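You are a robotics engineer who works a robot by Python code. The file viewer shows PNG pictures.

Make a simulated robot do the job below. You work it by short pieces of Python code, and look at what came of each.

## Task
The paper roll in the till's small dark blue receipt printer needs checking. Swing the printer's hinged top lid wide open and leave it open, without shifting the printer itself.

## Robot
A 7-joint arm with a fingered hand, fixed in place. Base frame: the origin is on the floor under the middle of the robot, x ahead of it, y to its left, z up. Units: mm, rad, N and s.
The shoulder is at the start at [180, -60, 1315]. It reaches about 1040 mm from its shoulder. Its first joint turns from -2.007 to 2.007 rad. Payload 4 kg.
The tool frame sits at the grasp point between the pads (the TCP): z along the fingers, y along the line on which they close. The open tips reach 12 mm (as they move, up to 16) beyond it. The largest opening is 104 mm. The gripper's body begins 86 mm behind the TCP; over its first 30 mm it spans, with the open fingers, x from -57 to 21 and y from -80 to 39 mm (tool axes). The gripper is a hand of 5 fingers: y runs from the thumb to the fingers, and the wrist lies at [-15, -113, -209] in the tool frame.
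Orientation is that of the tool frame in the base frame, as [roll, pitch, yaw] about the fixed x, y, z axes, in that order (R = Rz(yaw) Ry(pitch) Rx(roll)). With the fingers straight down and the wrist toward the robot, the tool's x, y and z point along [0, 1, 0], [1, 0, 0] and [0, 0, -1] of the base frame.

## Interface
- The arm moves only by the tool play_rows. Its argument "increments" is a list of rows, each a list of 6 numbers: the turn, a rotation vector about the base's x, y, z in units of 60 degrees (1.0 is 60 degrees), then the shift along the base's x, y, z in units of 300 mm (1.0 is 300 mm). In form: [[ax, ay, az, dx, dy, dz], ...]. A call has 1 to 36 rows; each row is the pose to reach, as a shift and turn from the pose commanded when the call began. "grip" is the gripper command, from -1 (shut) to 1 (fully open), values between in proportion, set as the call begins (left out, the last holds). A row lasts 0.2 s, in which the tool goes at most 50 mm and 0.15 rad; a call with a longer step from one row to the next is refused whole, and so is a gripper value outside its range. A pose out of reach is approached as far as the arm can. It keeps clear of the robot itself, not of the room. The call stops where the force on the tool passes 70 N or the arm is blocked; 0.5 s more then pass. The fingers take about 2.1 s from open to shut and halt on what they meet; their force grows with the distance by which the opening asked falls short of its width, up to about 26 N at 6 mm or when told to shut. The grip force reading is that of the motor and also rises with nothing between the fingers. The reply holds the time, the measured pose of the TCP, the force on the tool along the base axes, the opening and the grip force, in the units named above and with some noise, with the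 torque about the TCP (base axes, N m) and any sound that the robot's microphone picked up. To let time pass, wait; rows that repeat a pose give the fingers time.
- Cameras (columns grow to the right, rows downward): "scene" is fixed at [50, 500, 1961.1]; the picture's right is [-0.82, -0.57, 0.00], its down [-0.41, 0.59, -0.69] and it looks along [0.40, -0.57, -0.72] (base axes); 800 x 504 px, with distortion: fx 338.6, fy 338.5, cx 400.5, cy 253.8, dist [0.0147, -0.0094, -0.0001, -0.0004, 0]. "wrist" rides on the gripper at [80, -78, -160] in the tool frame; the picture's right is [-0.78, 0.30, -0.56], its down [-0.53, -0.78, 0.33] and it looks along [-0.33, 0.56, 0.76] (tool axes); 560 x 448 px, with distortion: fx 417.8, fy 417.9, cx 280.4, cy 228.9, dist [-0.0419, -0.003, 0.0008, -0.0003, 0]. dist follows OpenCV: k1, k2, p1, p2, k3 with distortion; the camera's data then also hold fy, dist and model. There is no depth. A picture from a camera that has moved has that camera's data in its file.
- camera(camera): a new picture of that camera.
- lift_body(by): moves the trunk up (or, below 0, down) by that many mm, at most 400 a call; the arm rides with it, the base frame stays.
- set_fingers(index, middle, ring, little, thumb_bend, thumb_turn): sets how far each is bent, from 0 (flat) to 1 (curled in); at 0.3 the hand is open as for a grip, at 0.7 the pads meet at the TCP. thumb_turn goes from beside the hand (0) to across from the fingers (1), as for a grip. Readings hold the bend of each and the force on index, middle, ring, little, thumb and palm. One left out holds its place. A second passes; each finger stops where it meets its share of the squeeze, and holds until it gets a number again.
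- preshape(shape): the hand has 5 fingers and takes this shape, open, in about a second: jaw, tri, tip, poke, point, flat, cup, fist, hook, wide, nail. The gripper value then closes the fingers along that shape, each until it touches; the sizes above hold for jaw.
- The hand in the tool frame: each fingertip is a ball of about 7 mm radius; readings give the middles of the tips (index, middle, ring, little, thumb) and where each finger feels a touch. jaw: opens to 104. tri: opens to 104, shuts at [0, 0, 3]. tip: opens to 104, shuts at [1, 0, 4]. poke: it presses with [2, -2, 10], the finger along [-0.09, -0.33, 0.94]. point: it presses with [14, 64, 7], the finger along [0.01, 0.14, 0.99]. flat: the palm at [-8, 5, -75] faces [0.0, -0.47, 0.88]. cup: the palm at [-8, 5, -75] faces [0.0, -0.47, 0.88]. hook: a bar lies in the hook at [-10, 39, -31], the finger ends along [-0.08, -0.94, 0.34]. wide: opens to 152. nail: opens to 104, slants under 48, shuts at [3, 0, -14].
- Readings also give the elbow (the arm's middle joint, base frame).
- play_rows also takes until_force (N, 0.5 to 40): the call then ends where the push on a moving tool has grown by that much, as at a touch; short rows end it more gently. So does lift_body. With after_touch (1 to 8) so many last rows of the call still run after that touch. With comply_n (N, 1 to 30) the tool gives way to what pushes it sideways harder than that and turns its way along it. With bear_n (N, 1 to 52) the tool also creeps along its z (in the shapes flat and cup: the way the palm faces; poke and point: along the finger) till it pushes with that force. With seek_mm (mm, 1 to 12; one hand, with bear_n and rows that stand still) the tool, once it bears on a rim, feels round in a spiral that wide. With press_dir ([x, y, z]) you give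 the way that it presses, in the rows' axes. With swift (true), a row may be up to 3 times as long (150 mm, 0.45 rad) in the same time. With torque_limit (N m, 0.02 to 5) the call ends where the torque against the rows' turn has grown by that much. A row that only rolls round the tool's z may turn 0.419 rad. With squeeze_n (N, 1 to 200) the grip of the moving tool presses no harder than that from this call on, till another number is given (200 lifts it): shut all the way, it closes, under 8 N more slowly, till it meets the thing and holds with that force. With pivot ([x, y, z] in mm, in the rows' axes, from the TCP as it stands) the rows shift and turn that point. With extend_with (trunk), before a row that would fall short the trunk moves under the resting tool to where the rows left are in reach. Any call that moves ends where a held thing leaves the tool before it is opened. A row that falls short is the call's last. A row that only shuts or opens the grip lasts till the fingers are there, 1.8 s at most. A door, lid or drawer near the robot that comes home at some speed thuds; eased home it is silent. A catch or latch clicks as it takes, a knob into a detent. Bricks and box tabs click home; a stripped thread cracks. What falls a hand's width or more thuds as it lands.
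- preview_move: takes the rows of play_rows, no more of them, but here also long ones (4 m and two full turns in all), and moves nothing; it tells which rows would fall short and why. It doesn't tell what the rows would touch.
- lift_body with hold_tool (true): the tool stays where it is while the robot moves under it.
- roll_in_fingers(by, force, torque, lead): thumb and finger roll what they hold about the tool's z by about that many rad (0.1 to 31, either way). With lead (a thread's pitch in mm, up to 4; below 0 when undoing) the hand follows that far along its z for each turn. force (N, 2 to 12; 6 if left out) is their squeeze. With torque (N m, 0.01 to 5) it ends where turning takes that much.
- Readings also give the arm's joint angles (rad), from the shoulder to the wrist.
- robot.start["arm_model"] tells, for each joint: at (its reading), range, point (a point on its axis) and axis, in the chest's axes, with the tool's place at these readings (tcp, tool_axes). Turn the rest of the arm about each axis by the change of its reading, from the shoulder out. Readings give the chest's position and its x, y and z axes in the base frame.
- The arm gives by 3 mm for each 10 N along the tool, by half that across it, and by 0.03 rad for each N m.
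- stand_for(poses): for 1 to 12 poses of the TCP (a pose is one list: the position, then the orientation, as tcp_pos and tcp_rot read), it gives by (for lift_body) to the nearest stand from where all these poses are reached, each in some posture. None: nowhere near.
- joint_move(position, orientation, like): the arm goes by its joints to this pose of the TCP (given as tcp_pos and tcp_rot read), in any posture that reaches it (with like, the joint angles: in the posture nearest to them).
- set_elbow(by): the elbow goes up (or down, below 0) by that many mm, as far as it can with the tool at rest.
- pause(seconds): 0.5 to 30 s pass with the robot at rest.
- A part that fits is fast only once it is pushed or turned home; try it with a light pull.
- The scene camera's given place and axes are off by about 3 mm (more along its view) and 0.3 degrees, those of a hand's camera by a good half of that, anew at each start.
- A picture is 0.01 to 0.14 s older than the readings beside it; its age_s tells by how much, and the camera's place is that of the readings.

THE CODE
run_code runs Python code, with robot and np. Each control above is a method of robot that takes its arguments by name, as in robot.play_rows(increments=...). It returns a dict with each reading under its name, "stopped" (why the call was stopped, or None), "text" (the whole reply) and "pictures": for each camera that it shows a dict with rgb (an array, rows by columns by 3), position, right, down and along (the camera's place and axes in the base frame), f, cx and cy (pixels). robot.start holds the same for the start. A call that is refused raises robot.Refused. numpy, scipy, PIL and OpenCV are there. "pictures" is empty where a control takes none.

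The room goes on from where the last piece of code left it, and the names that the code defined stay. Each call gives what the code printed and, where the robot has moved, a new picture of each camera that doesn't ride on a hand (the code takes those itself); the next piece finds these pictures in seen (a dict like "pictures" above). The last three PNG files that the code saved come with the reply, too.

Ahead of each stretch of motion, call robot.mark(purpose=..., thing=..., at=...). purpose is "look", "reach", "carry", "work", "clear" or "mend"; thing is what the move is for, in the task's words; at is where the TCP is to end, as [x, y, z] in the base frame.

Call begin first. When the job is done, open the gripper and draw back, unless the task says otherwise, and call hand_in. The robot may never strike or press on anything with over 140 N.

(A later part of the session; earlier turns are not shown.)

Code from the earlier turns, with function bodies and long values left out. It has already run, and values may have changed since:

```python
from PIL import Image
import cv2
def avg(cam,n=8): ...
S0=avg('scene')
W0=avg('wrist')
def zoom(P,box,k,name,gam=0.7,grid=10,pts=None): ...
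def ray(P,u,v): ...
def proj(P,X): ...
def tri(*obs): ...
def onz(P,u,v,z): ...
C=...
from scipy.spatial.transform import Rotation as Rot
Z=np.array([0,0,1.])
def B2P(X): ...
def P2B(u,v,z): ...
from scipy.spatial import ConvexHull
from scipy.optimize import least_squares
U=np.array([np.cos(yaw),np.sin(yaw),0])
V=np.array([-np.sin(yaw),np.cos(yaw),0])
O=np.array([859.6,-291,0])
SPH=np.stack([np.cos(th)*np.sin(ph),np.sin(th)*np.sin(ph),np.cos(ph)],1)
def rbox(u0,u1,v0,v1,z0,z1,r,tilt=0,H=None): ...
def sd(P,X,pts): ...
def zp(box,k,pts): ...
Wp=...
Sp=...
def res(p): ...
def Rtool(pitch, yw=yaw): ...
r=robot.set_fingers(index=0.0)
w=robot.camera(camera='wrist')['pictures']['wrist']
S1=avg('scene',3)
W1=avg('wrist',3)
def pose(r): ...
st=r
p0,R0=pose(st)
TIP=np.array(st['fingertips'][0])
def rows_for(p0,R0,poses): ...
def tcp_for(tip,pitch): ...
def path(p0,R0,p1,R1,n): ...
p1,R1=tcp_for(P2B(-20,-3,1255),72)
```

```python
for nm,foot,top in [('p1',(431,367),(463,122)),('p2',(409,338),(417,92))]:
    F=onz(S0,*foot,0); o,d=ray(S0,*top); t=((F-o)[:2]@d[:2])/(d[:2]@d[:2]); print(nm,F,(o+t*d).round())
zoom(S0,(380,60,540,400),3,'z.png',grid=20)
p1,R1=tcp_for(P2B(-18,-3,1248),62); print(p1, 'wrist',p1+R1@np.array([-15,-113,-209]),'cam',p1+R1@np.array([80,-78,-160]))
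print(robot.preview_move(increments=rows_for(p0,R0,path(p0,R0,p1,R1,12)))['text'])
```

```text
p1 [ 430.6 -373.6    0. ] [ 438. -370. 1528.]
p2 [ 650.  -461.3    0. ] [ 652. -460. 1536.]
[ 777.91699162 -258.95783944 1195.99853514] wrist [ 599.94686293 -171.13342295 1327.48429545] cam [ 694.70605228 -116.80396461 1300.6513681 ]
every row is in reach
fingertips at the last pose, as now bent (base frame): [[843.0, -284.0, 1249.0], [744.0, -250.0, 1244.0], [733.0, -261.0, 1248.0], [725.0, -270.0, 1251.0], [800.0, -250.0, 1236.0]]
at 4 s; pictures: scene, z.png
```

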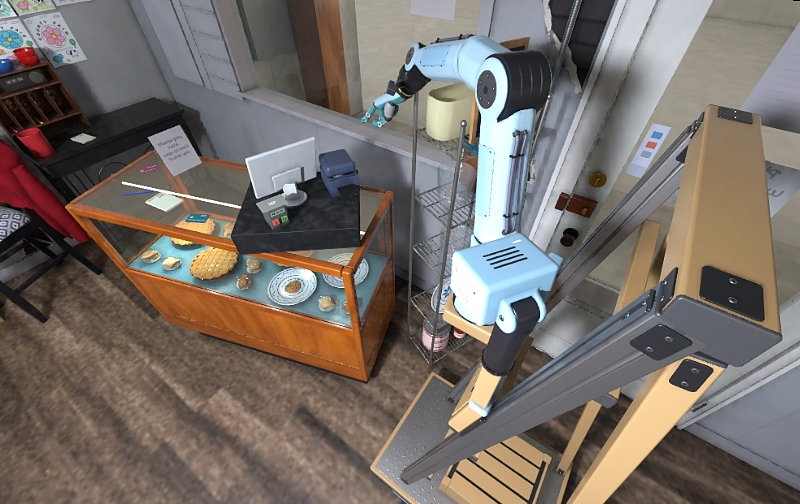

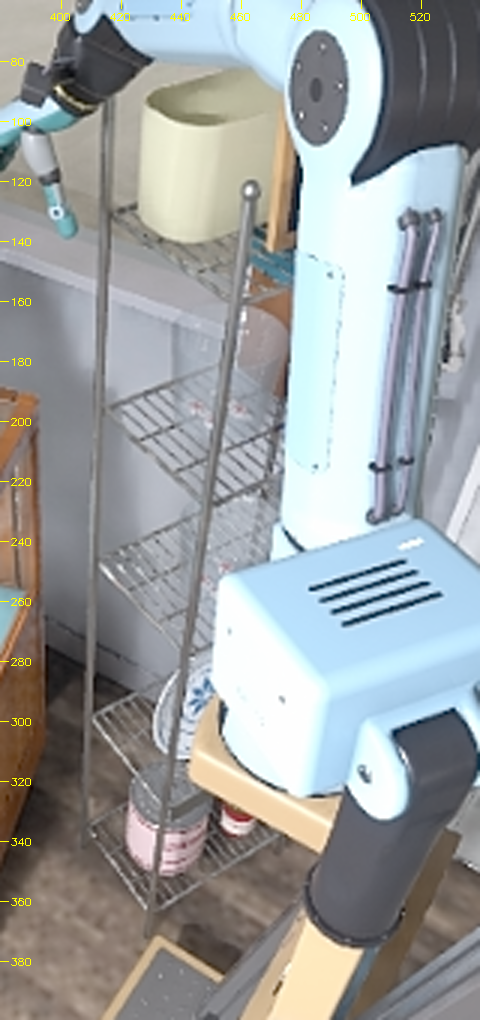

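```python
robot.mark(purpose='reach',thing="printer's top lid",at=p1.round().tolist())
r=robot.play_rows(increments=rows_for(p0,R0,path(p0,R0,p1,R1,12))); print(r['text'])
def tipnow(r): p,R=pose(r); return p+R@np.array(r['fingertips'][0])
print(B2P(tipnow(r)))
W2=avg('wrist',6);S2=avg('scene',4)
zoom(W2,(0,0,560,448),2,'w.png',grid=20)
zoom(S2,(300,120,420,240),8,'z.png')
```

```text
time: 6.9
tcp_pos: [760.5, -262.5, 1242.3]
tcp_rot: [2.725, 0.02, 1.119]
contact_force: [-0.3, -0.5, 0.6]
torque: [0.02, -0.04, 0.03]
grip_width: 51.1
grip_force: 0.0
shape: fingers
bend: [0.0, 1.0, 1.0, 0.99, 0.98, 0.87]
finger forces: [0.1, 0.1, 0.1, 0.1, 0.0, 0.1]
fingertips: [[12.1, 95.9, -24.9], [-10.5, -7.2, -57.2], [-24.7, -9.4, -63.2], [-37.5, -10.3, -66.2], [18.3, 30.1, -27.2]]
joint angles: [1.197, 0.698, 1.119, 2.215, 0.696, -0.826, -1.009]
elbow: [314.4, -312.4, 1627.3]
joints allow a turn about the tool's z of: [5.76, -4.189]
the forearm leant on something, up to 65 N
trunk travel left (down, up): [-850.0, 60.0]
chest position: [181.8, -0.1, 1314.3]
chest axes: [[1.0, 0.0, -0.0011], [0.0, 1.0, 0.0006], [0.0011, -0.0006, 1.0]]
hardest press of base, trunk or arm so far: 31 N
stops so far: 1
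stopped in row 11: the arm was blocked (forearm on something outside); the commanded pose is now the measured one
[ -23.5   -6.3 1303.6]
at 7 s; hardest press of base, trunk or arm so far: 31 N; pictures: scene, w.png, z.png
```

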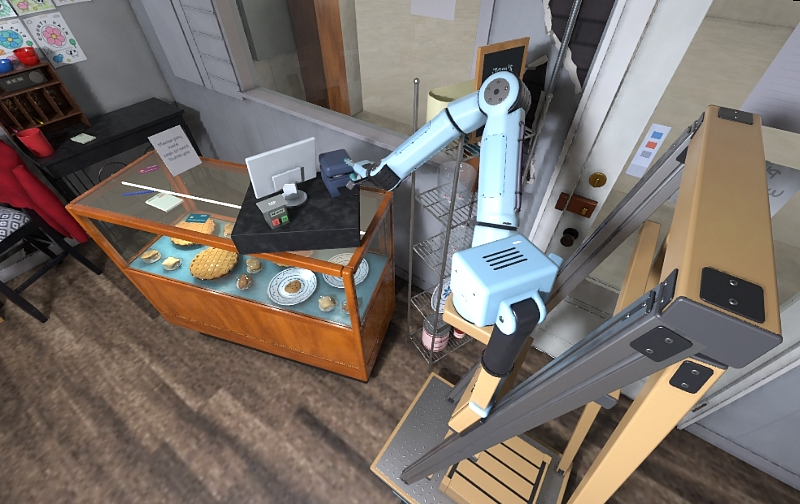

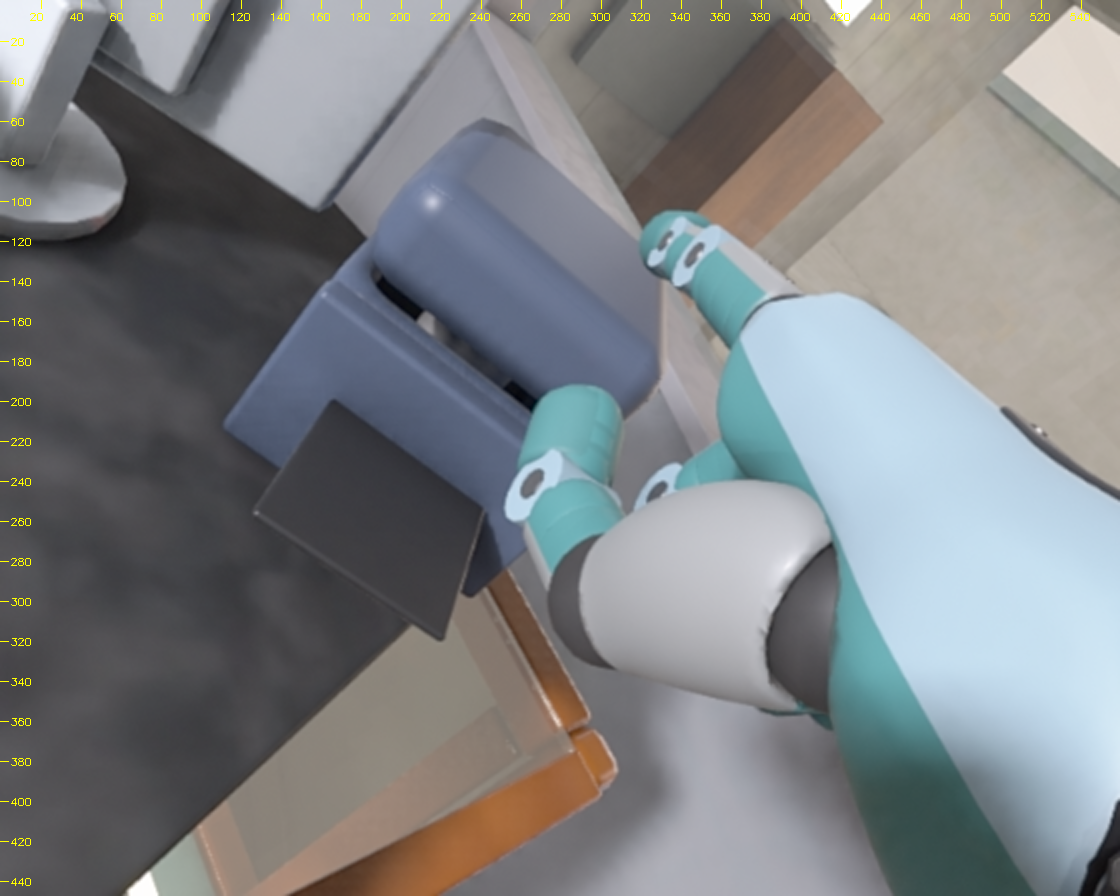

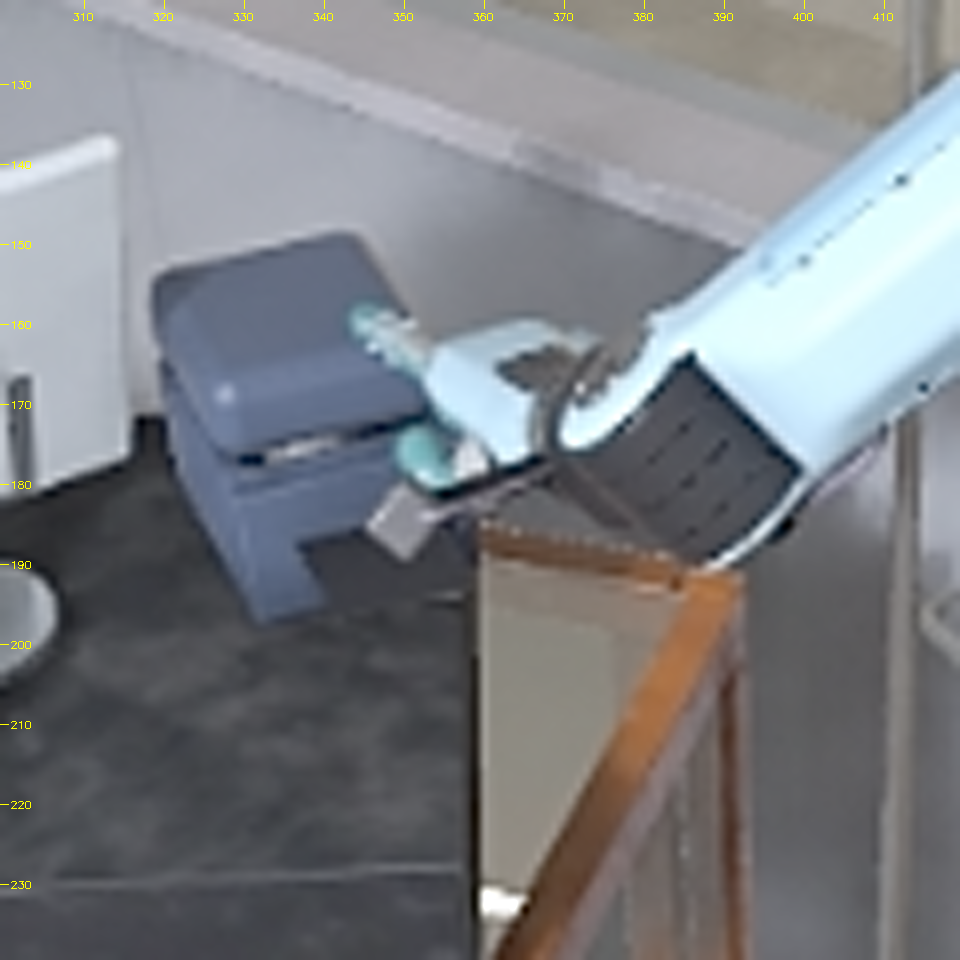

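```python
a=S0['rgb'][20:400,380:560];b=S2['rgb'][20:400,380:560]
d=np.abs(a-b).max(2,keepdims=True).repeat(3,2)*3
Image.fromarray(np.hstack([a,b,d]).clip(0,255).astype(np.uint8)).resize((1350,950),Image.BICUBIC).save('z.png')
AM=robot.start['arm_model']
def fk(q,chest):
    Rm=np.eye(3);t=np.zeros(3);pts=[]
    for qi,a0,pt,ax in zip(q,AM['at'],AM['point'],AM['axis']):
        pt=np.array(pt);ax=np.array(ax)/np.linalg.norm(ax)
        pts.append(Rm@pt+t)
        Ri=Rot.from_rotvec(ax*(qi-a0)).as_matrix()
        t=t+Rm@(pt-Ri@pt);Rm=Rm@Ri
    return np.array(pts)+chest,Rm@np.array(AM['tcp'])+t+chest,Rm@np.array(AM['tool_axes']).T
chest=np.array(r['chest position'])
pts,pp,RR=fk(r['joint angles'],chest);print(pts.round(),pp.round(),r['tcp_pos'])
def ik(p,R,q0,ey):
    def f(q):
        pts,pp,RR=fk(q,chest);return np.r_[pp-p,300*Rot.from_matrix(RR@R.T).as_rotvec(),pts[3][1]-ey]
    s=least_squares(f,q0);return s.x,fk(s.x,chest)[0],np.abs(s.fun).max()
pc,Rc=pose(r);q=np.array(r['joint angles'])
for ey in range(-300,21,40):
    q,pts,e=ik(pc,Rc,q,ey);print(ey,q.round(2),pts[3].round(),pts[4].round(),round(e,2))
```

```text
[[ 180.  -58. 1215.]
 [ 180.  -58. 1315.]
 [ 210. -134. 1412.]
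 [ 318. -311. 1629.]
 [ 424. -285. 1564.]
 [ 584. -190. 1389.]
 [ 639. -217. 1356.]] [ 759. -261. 1244.] [760.5, -262.5, 1242.3]
-300 [ 1.17  0.67  1.07  2.21  0.68 -0.8  -0.97] [ 321. -300. 1636.] [ 427. -278. 1569.] 0.0
-260 [ 1.06  0.57  0.9   2.21  0.62 -0.72 -0.82] [ 330. -260. 1658.] [ 433. -249. 1585.] 0.0
-220 [ 0.9   0.49  0.7   2.21  0.54 -0.65 -0.65] [ 341. -220. 1675.] [ 440. -221. 1596.] 0.0
-180 [ 0.7   0.43  0.45  2.21  0.44 -0.6  -0.48] [ 352. -180. 1685.] [ 448. -193. 1604.] 0.0
-140 [ 0.45  0.4   0.16  2.21  0.32 -0.55 -0.27] [ 364. -140. 1690.] [ 457. -164. 1607.] 0.0
-100 [ 0.18  0.4  -0.16  2.21  0.17 -0.52 -0.05] [ 377. -100. 1690.] [ 466. -136. 1607.] 0.0
-60 [-0.07  0.43 -0.46  2.21  0.01 -0.51  0.19] [ 391.  -60. 1685.] [ 476. -108. 1603.] 0.0
-20 [-0.28  0.5  -0.71  2.21 -0.16 -0.52  0.43] [ 406.  -20. 1674.] [ 487.  -79. 1596.] 0.0
20 [-0.43  0.58 -0.92  2.21 -0.32 -0.55  0.68] [ 423.   20. 1656.] [ 499.  -51. 1583.] 0.0
at 7 s; hardest press of base, trunk or arm so far: 31 N; pictures: z.png
```

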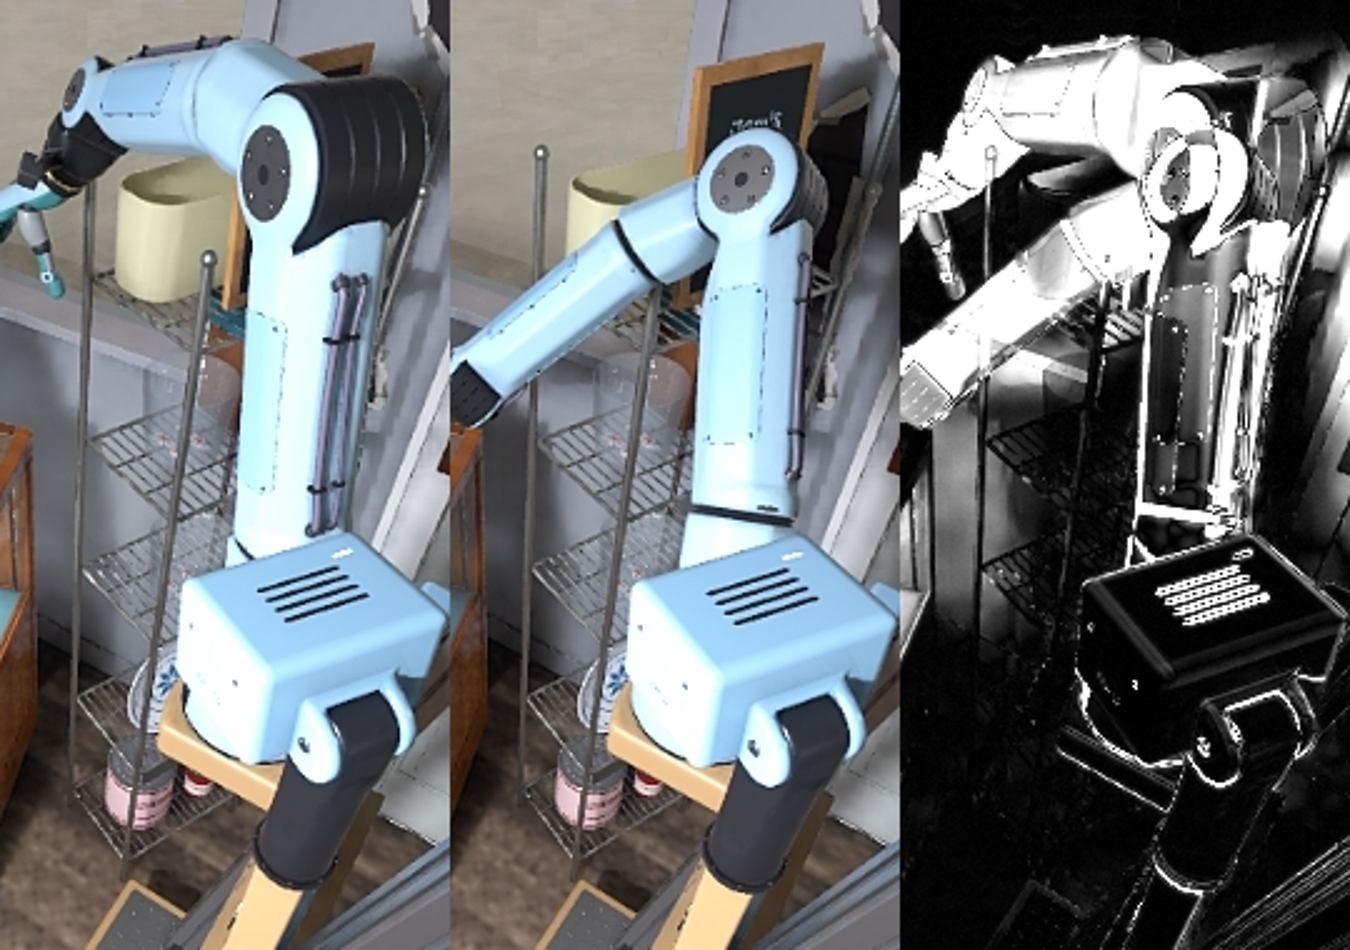

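```python
robot.mark(purpose='mend',thing="arm's elbow, away from the wire rack",at=pc.round().tolist())
r=robot.set_elbow(by=60); print(r['text']); print(B2P(tipnow(r)))
W3=avg('wrist',6);S3=avg('scene',4)
zoom(W3,(100,40,350,330),4,'w.png',grid=10)
a=S0['rgb'][20:400,380:560];b=S3['rgb'][20:400,380:560]
d=np.abs(a-b).max(2,keepdims=True).repeat(3,2)*3
Image.fromarray(np.hstack([a,b,d]).clip(0,255).astype(np.uint8)).resize((1350,950),Image.BICUBIC).save('z.png')
```

```text
time: 8.6
tcp_pos: [759.8, -264.5, 1241.7]
tcp_rot: [2.72, 0.019, 1.122]
contact_force: [-0.7, 0.4, 0.3]
torque: [0.01, 0.01, 0.02]
grip_width: 51.1
grip_force: 0.0
shape: fingers
bend: [0.0, 1.0, 1.0, 0.99, 0.98, 0.87]
finger forces: [0.0, 0.1, 0.1, 0.1, 0.1, 0.0]
fingertips: [[12.1, 95.9, -24.9], [-10.5, -7.2, -57.2], [-24.7, -9.4, -63.2], [-37.5, -10.3, -66.2], [18.3, 30.1, -27.2]]
joint angles: [0.763, 0.438, 0.527, 2.22, 0.463, -0.618, -0.515]
elbow: [346.5, -193.3, 1684.1]
the forearm leant on something, up to 14 N
trunk travel left (down, up): [-850.0, 60.0]
chest position: [182.2, -2.0, 1314.5]
chest axes: [[1.0, -0.0001, -0.0014], [0.0001, 1.0, 0.0015], [0.0014, -0.0015, 1.0]]
hardest press of base, trunk or arm so far: 31 N
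stops so far: 1
[ -23.5   -8.2 1303.4]
at 9 s; hardest press of base, trunk or arm so far: 31 N; pictures: scene, w.png, z.png
```

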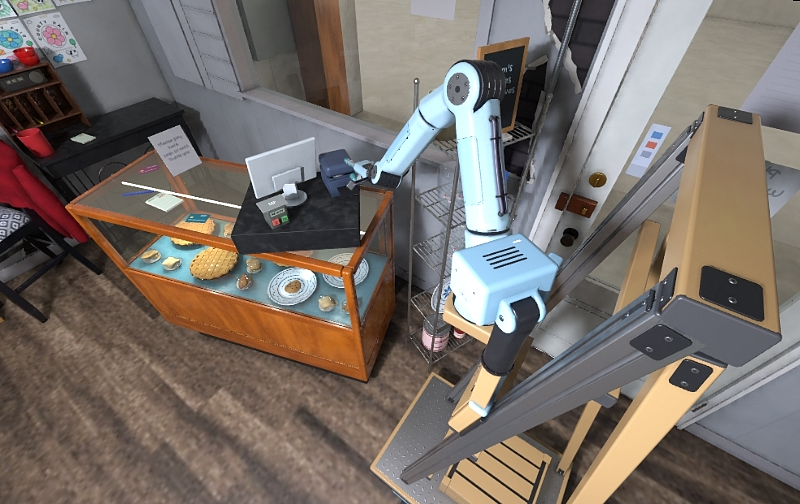

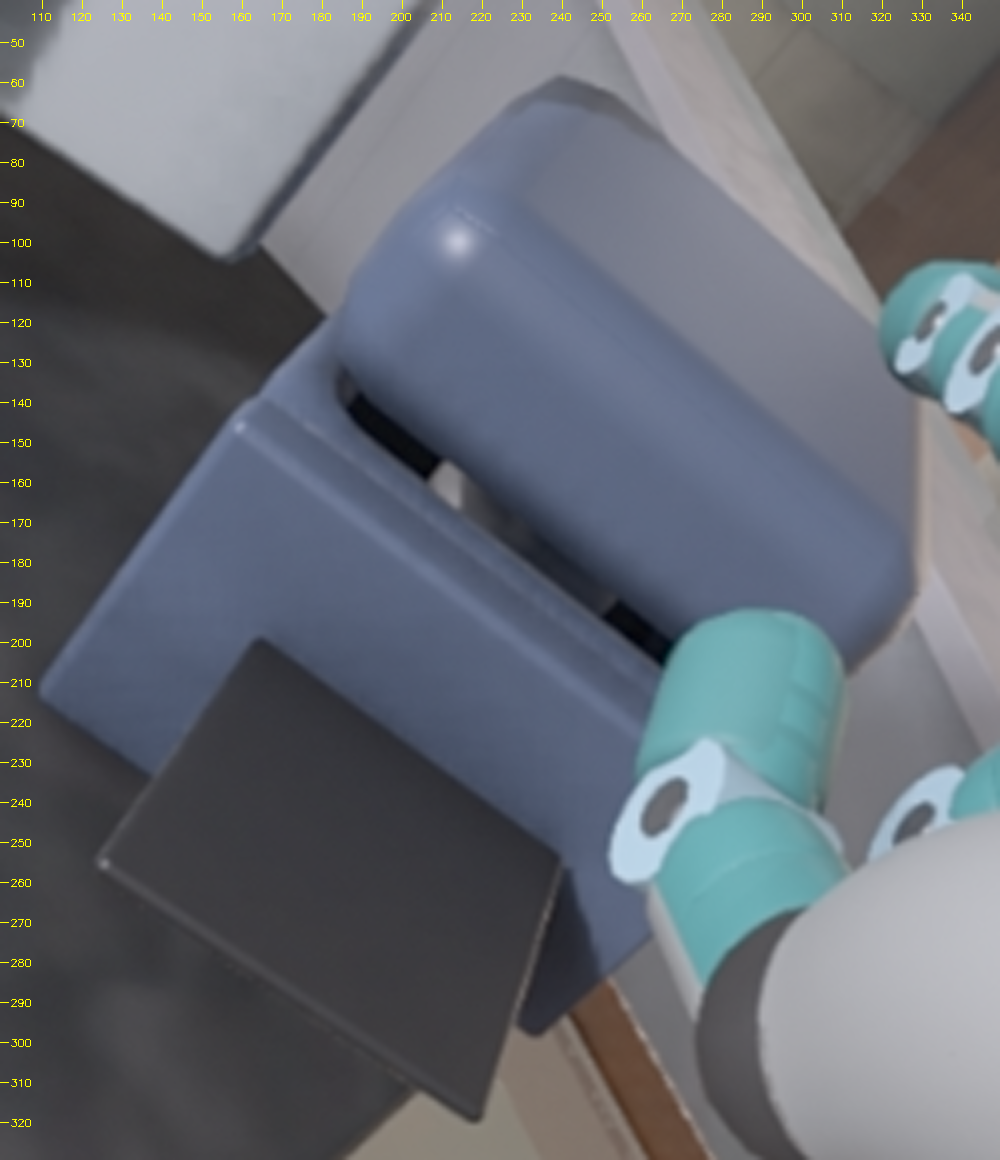

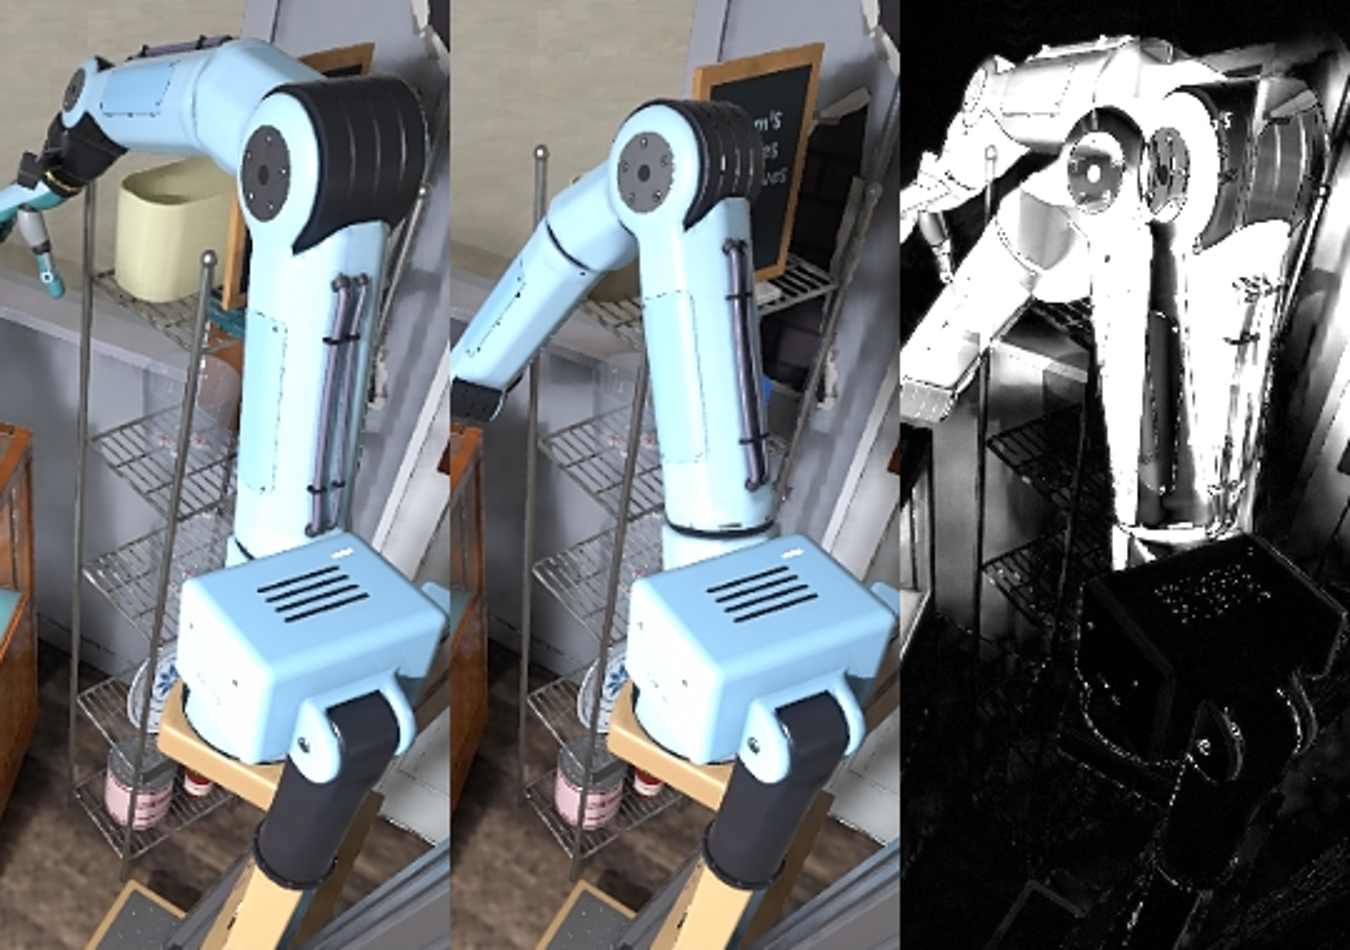

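```python
np.set_printoptions(suppress=True)
C2={'botFL':((152.7,170.7),(109.3,212.5)),'topFL':((173.5,143.5),(159.3,146)),'trayBL':((173,173.7),(164.5,198.7)),'trayBR':((203,222),(239.5,253.5)),'trayFL':((123.5,193.3),(125.3,255)),'trayFR':((155,245),(218.5,318.5)),'botFR':((202,247.5),(233,298.7)),'scrBR':((215,115),(156,105))}
for k,(a,b) in C2.items():
    X,e=tri((W0,*a),(W3,*b)); print(k,B2P(X),e,(np.array(C[k][0])-proj(S0,X)[0]).round(1) if k in C else '')
W3p=zp((100,40),4,[(338,345),(343,300),(360,262),(400,207),(480,130),(530,88),(562,76),(605,92),(700,167),(800,250),(870,312),(920,420),(920,520),(916,592),(890,630),(850,670),(358,388),(440,455),(530,530),(615,598),(665,635)])
def res(p): 
    X=rbox(*p[:8]); return np.r_[sd(W0,X,Wp)*1.1,sd(W3,X,W3p)*.8,sd(dict(S0,cx=S0['cx']+p[8],cy=S0['cy']+p[9]),X,Sp)*2.0,p[8]*.7,p[9]*.7]
f=least_squares(res,[20,130,-52,52,1231,1273,12,0,0,0],x_scale=[1,1,1,1,1,1,1,.01,.3,.3])
print(f.x.round(2),f.fun.round(1))
X=rbox(*f.x[:8])
q=proj(W3,X);zoom(W3,(100,40,350,330),4,'w.png',pts=q[ConvexHull(q).vertices])
```

```text
botFL [   7.    61.6 1141.7] [1.1, 1.1] [ 0.5 -1.8]
topFL [   8.7   61.3 1211.1] [0.3, 0.3] [ 0.4 -2.1]
trayBL [   6.    37.1 1181.4] [0.9, 0.9] [ 0.  -1.7]
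trayBR [   8.9  -30.6 1179.2] [1.4, 1.4] [ 0.3 -1.8]
trayFL [ -61.5   36.5 1181.8] [0.7, 0.7] 
trayFR [ -60.1  -30.1 1180. ] [0.7, 0.7] [-0.5 -0.6]
botFR [  13.9  -55.1 1136.2] [0.7, 0.7] 
scrBR [ 108.1   90.7 1184.6] [0.4, 0.4] [-0.  -1.5]
[  23.62  148.71  -51.63   63.31 1216.16 1263.15   16.69   -0.      0.19
   -2.37] [-0.4 -1.2 -1.  -0.2 -0.1 -0.8  0.3 -0.3  0.  -0.4  0.3 -0.3 -0.2  0.3
  1.1  1.6 -0.4  0.1 -0.4  0.4  0.5  1.1  0.8  0.5 -1.3 -0.2  0.7  0.8
 -0.5  0.1  0.1 -0.7 -0.3 -0.2 -0.6 -0.1 -0.  -0.5 -0.1  0.6  0.1  0.4
 -0.3 -0.4  0.9  0.3  0.9 -0.1 -0.5 -0.4  0.2  0.8 -0.   0.1 -1.7]
at 9 s; hardest press of base, trunk or arm so far: 31 N; pictures: w.png
```

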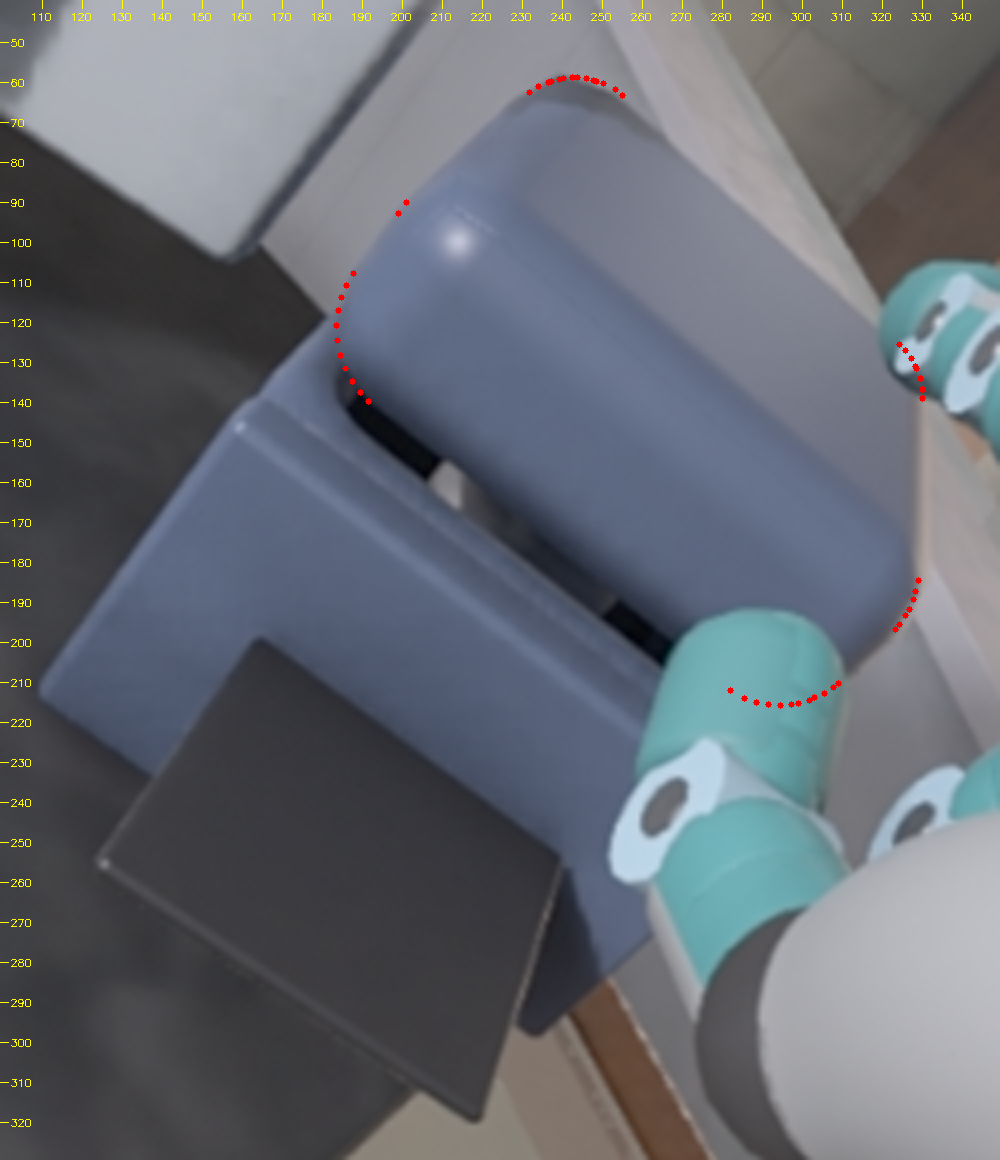

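```python
def sec(*obs):
    A=[];b=[]
    for P,u,v in obs:
        o,d=ray(P,u,v);o2=np.array([(o-O)@U,o[2]]);d2=np.array([d@U,d[2]]);n=np.array([-d2[1],d2[0]])/np.linalg.norm(d2);A.append(n);b.append(n@o2)
    return np.linalg.lstsq(np.array(A),np.array(b),rcond=None)[0].round(1)
def prof(P,u0,z0,u1,z1,vs,n=60):
    out=[]
    for s in np.linspace(0,1,n):
        q=proj(P,[P2B(u0+(u1-u0)*s,v,z0+(z1-z0)*s) for v in vs]).astype(np.float32)
        out.append(cv2.remap(P['rgb'].astype(np.float32),q[None,:,0],q[None,:,1],cv2.INTER_LINEAR)[0])
    return np.array(out)
# rectified strips: rows = ray through (u=20,z), columns = v
vs=np.linspace(70,-60,260)
A=prof(W3,20,1250,20,1190,vs,240);B=prof(W0,20,1290,20,1190,vs,400)
ims=[]
for M,zt in ((A,1250),(B,1290)):
    im=cv2.resize(((M/255)**.7*255).astype(np.uint8),(520,M.shape[0]*2),interpolation=cv2.INTER_CUBIC)
    for z in range(1190,zt,5): cv2.putText(im,str(z),(2,(zt-z)*8+4),0,.35,(255,255,0),1); cv2.line(im,(34,(zt-z)*8),(44,(zt-z)*8),(255,255,0),1)
    ims.append(np.vstack([np.zeros((800-im.shape[0],520,3),np.uint8),im]))
Image.fromarray(np.hstack(ims)).save('z.png')
print(B2P(W3['position']),B2P(W0['position']))
TIP=np.array(r['fingertips'][0]);pc,Rc=pose(r)
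q=proj(W3,pc+Rc@TIP+7*SPH);zoom(W3,(300,90,380,170),10,'w.png',pts=q[ConvexHull(q).vertices])
```

```text
[-241.5   43.1 1354.8] [-260.6  -84.6 1613.1]
at 9 s; hardest press of base, trunk or arm so far: 31 N; pictures: z.png, w.png
```

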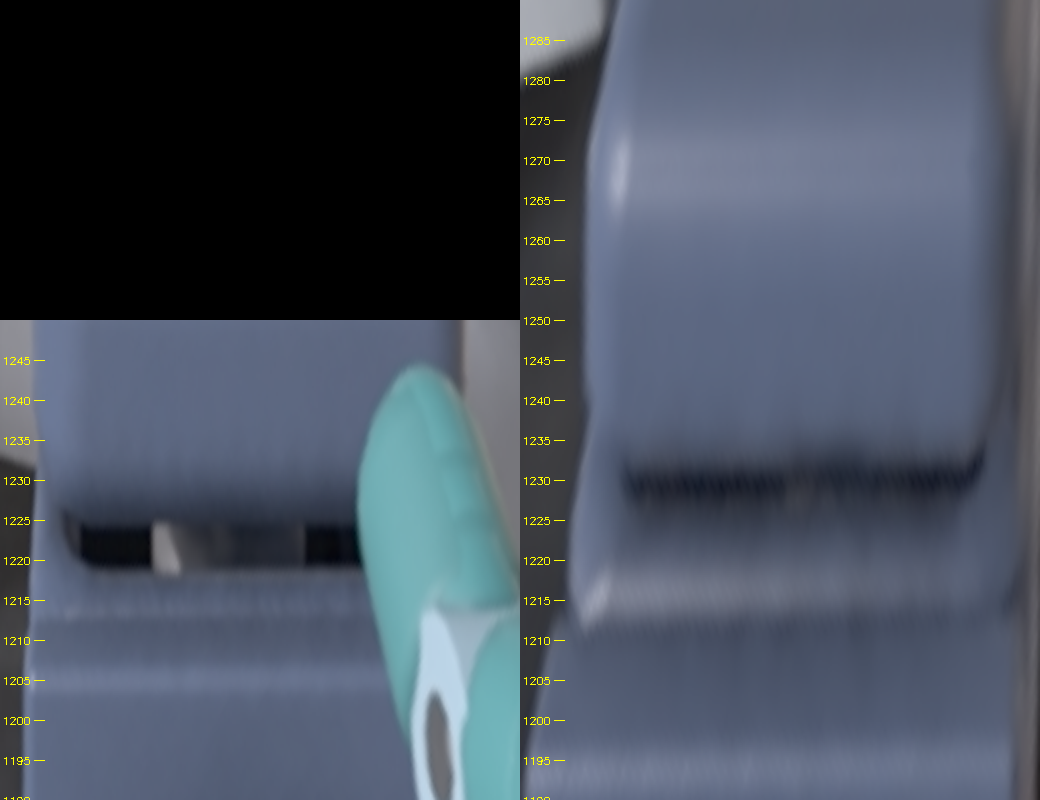

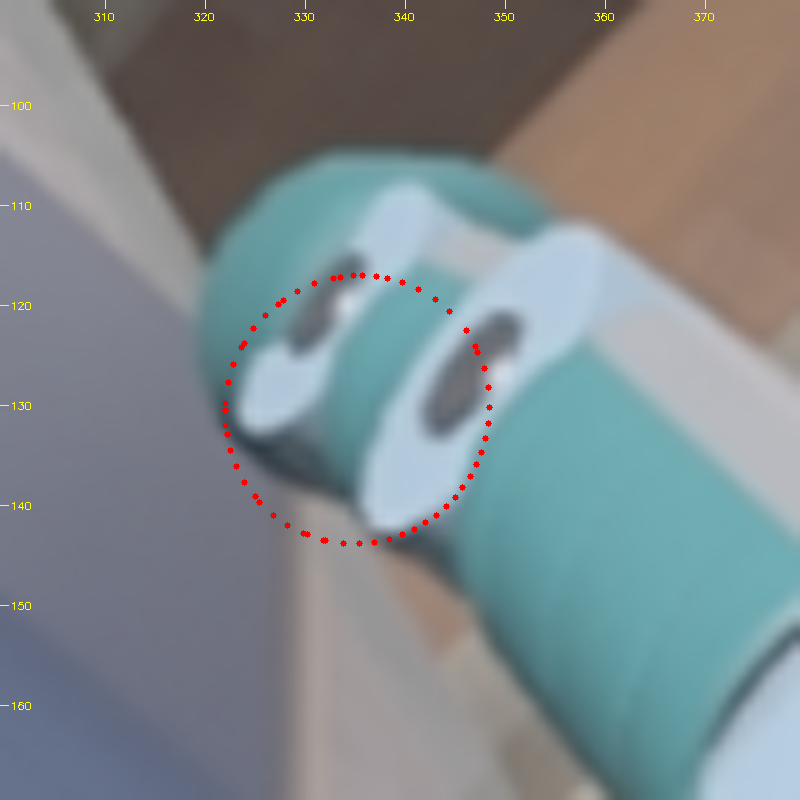

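```python
def jac(q):
    _,p,R=fk(q,chest);J=np.zeros((6,7))
    for i in range(7):
        d=np.zeros(7);d[i]=1e-5;_,p2,R2=fk(q+d,chest);J[:3,i]=(p2-p)/1e-5/1000;J[3:,i]=Rot.from_matrix(R2@R.T).as_rotvec()/1e-5
    return J,p,R
def sim(q,poses):
    q=np.array(q,float);out=[]
    for p,R in poses:
        for _ in range(4):
            J,pp,RR=jac(q);q=q+np.linalg.pinv(J)@np.r_[(p-pp)/1000,Rot.from_matrix(R@RR.T).as_rotvec()]
        out.append((q.copy(),fk(q,chest)[0]))
    return out
o=sim(st['joint angles'],path(p0,R0,np.array([760.5,-262.5,1242.3]),Rot.from_euler('xyz',[2.725,.02,1.119]).as_matrix(),30));print(o[-1][0].round(2),o[-1][1][3].round())
p1,R1=tcp_for(P2B(6,3,1222),75)
o=sim(r['joint angles'],path(pc,Rc,p1,R1,12));print(o[-1][0].round(2),o[-1][1][3:6].round())
print(robot.preview_move(increments=rows_for(pc,Rc,path(pc,Rc,p1,R1,8))))
```

```text
[ 1.19  0.7   1.1   2.21  0.69 -0.82 -1.  ] [ 320. -309. 1629.]
[ 0.61  0.59  0.42  2.08  0.72 -0.55 -0.66] [[ 408. -198. 1646.]
 [ 504. -204. 1563.]
 [ 637. -188. 1346.]]
{'stopped': None, 'text': 'every row is in reach\nfingertips at the last pose, as now bent (base frame): [[867.0, -291.0, 1222.0], [764.0, -255.0, 1227.0], [753.0, -267.0, 1232.0], [745.0, -276.0, 1235.0], [815.0, -254.0, 1207.0]]', 'every row is in reach': '', 'fingertips at the last pose, as now bent (base frame)': [[867.0, -291.0, 1222.0], [764.0, -255.0, 1227.0], [753.0, -267.0, 1232.0], [745.0, -276.0, 1235.0], [815.0, -254.0, 1207.0]], 'pictures': {}}
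at 9 s; hardest press of base, trunk or arm so far: 31 N; pictures: scene
```

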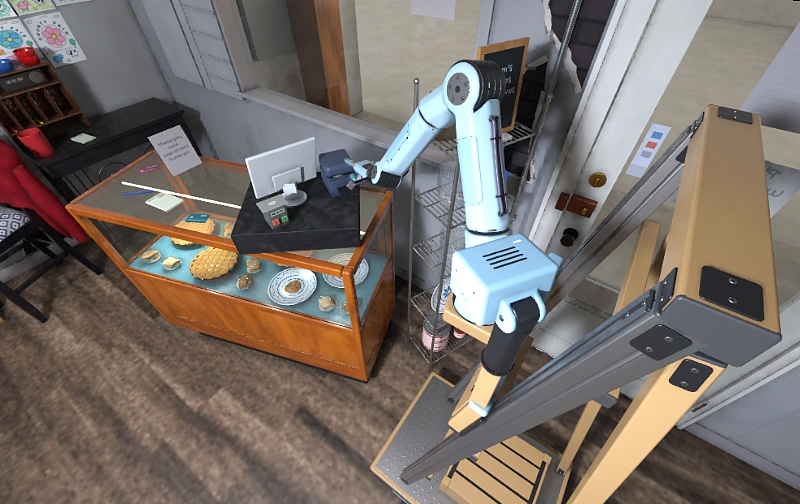

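```python
p1,R1=tcp_for(P2B(5,3,1223.5),75)
robot.mark(purpose='reach',thing="printer's top lid",at=p1.round().tolist())
r=robot.play_rows(increments=rows_for(pc,Rc,path(pc,Rc,p1,R1,9)+[(p1,R1)]*2)); print(r['text']); print(B2P(tipnow(r)))
W4=avg('wrist',6);S4=avg('scene',4)
pc,Rc=pose(r)
q=proj(W4,rbox(*f.x[:8]));q2=proj(W4,pc+Rc@TIP+7*SPH)
zoom(W4,(200,0,440,240),4,'w.png',pts=np.r_[q[ConvexHull(q).vertices],q2[ConvexHull(q2).vertices]])
zoom(S4,(300,130,390,220),10,'z.png')
```

```text
time: 10.8
tcp_pos: [785.9, -257.7, 1175.9]
tcp_rot: [2.879, -0.003, 1.035]
contact_force: [-0.5, 0.2, -0.2]
mean force: [-0.13, 0.1, 0.45]
torque: [-0.02, 0.02, 0.0]
grip_width: 51.1
grip_force: 0.0
shape: fingers
bend: [0.0, 1.0, 1.0, 0.99, 0.98, 0.87]
finger forces: [0.0, 0.0, 0.1, 0.2, 0.0, 0.0]
fingertips: [[12.1, 95.9, -24.9], [-10.5, -7.2, -57.2], [-24.7, -9.4, -63.2], [-37.5, -10.3, -66.2], [18.3, 30.1, -27.2]]
joint angles: [0.602, 0.576, 0.41, 2.091, 0.724, -0.55, -0.649]
elbow: [406.8, -195.4, 1650.1]
joints allow a turn about the tool's z of: [5.76, -4.014]
trunk travel left (down, up): [-850.0, 60.0]
chest position: [182.3, -2.0, 1314.5]
chest axes: [[1.0, 0.0, -0.0015], [0.0, 1.0, 0.0015], [0.0015, -0.0015, 1.0]]
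hardest press of base, trunk or arm so far: 31 N
stops so far: 1
[   5.8    3.  1224.9]
at 11 s; hardest press of base, trunk or arm so far: 31 N; pictures: scene, w.png, z.png
```

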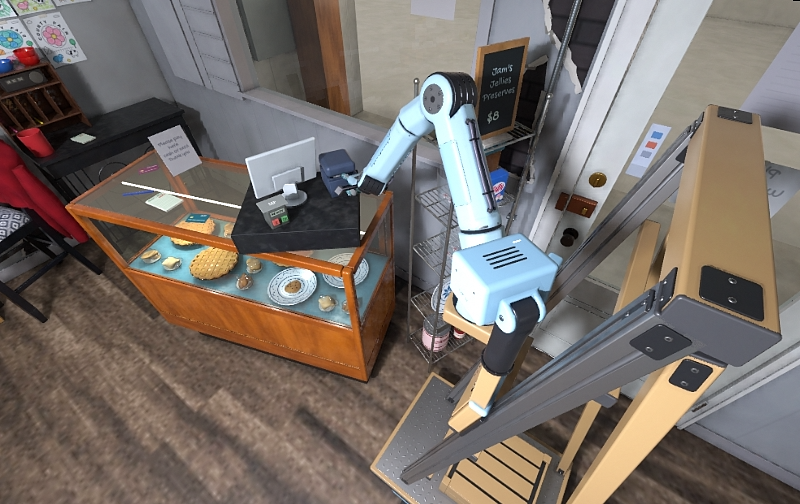

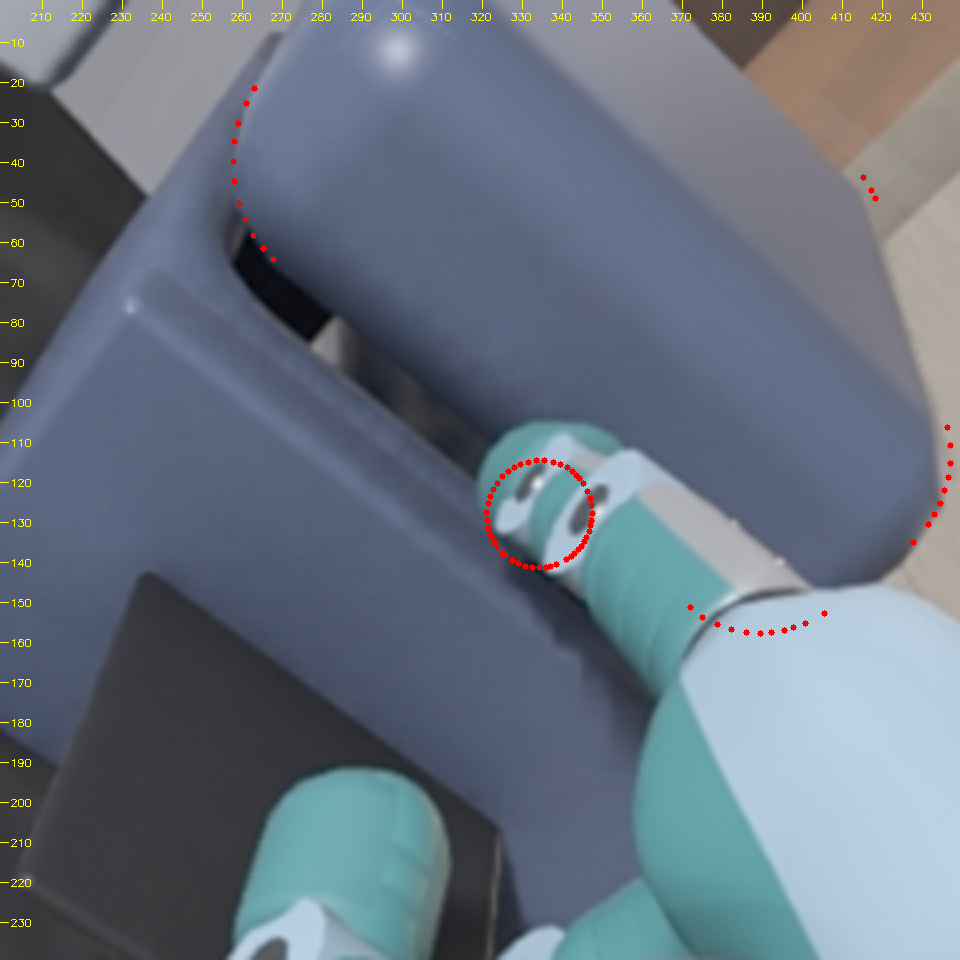

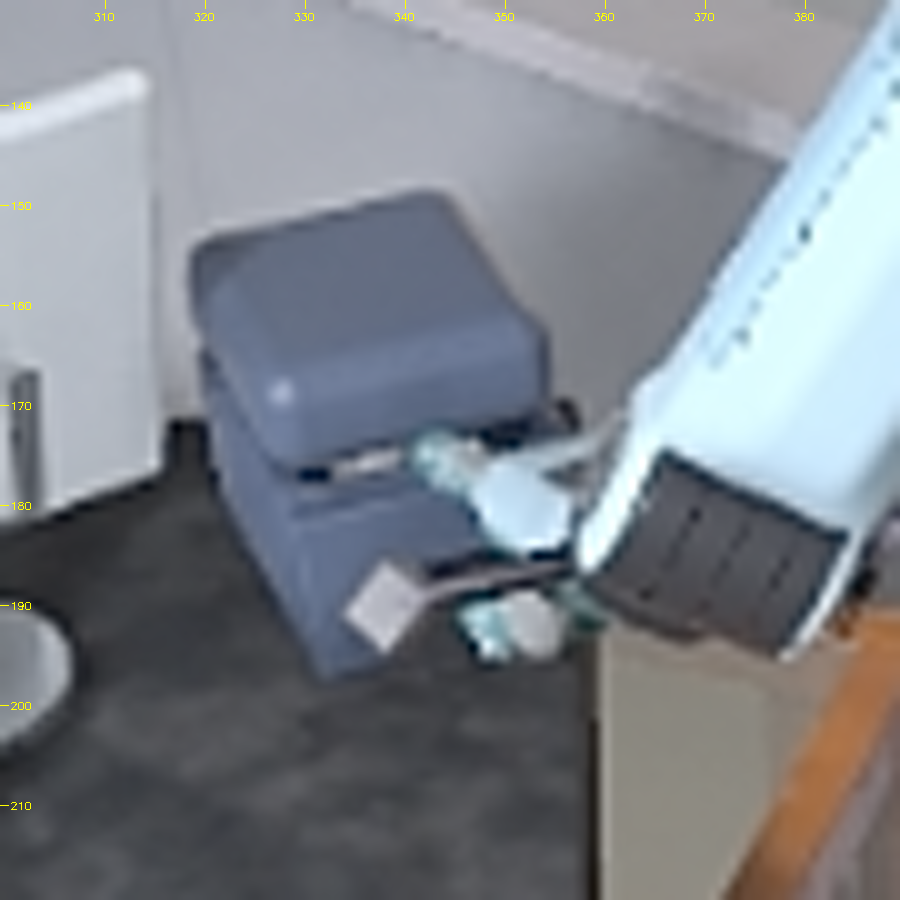

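```python
def shift_rows(L): return [[0,0,0]+list(((du*U+dv*V+dz*Z)/300).round(6)) for du,dv,dz in L]
L=[(1.7,0,-1.5),(3.4,0,-2.7),(5,0,-3.3)]+[(5+.6*i,0,-3.3) for i in range(1,19)]
robot.mark(purpose='reach',thing="printer's top lid",at=(pc+12*U-3.3*Z).round().tolist())
r=robot.play_rows(increments=shift_rows(L),until_force=1.3); print(r['text']); print(B2P(tipnow(r)))
def look(th=0,n=3,H=None):
    global Wn,Sn,pc,Rc
    Wn=avg('wrist',n);Sn=avg('scene',n);pc,Rc=pose(r)
    x=f.x[:8].copy();x[7]=np.radians(th)
    q=proj(Wn,rbox(*x,H=H));q2=proj(Wn,pc+Rc@TIP+7*SPH)
    zoom(Wn,(140,0,480,300),3,'w.png',pts=np.r_[q[ConvexHull(q).vertices],q2[ConvexHull(q2).vertices]])
    zoom(Sn,(295,115,390,210),10,'z.png')
look()
```

```text
time: 15.4
tcp_pos: [798.7, -263.3, 1170.7]
tcp_rot: [2.878, -0.005, 1.034]
contact_force: [0.9, 0.0, 0.0]
torque: [-0.04, 0.0, 0.0]
grip_width: 51.3
grip_force: 0.1
shape: fingers
bend: [0.0, 1.0, 1.0, 0.99, 0.98, 0.87]
finger forces: [0.0, 0.0, 0.0, 0.0, 0.0, 0.0]
fingertips: [[12.1, 96.1, -23.8], [-10.5, -7.2, -57.2], [-24.7, -9.4, -63.2], [-37.5, -10.3, -66.2], [18.3, 30.1, -27.2]]
joint angles: [0.592, 0.604, 0.394, 2.049, 0.728, -0.538, -0.663]
elbow: [411.4, -199.2, 1641.7]
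joints allow a turn about the tool's z of: [5.76, -4.014]
trunk travel left (down, up): [-850.0, 60.0]
chest position: [182.3, -2.1, 1314.5]
chest axes: [[1.0, 0.0, -0.0015], [0.0, 1.0, 0.0015], [0.0015, -0.0015, 1.0]]
hardest press of base, trunk or arm so far: 31 N
stops so far: 1
stopped in row 20: the force on the tool changed by as much as was asked; the commanded pose now lies on the row's line, as far along as the tool got
[  20.1    4.5 1218.8]
at 15 s; hardest press of base, trunk or arm so far: 31 N; pictures: scene, w.png, z.png
```

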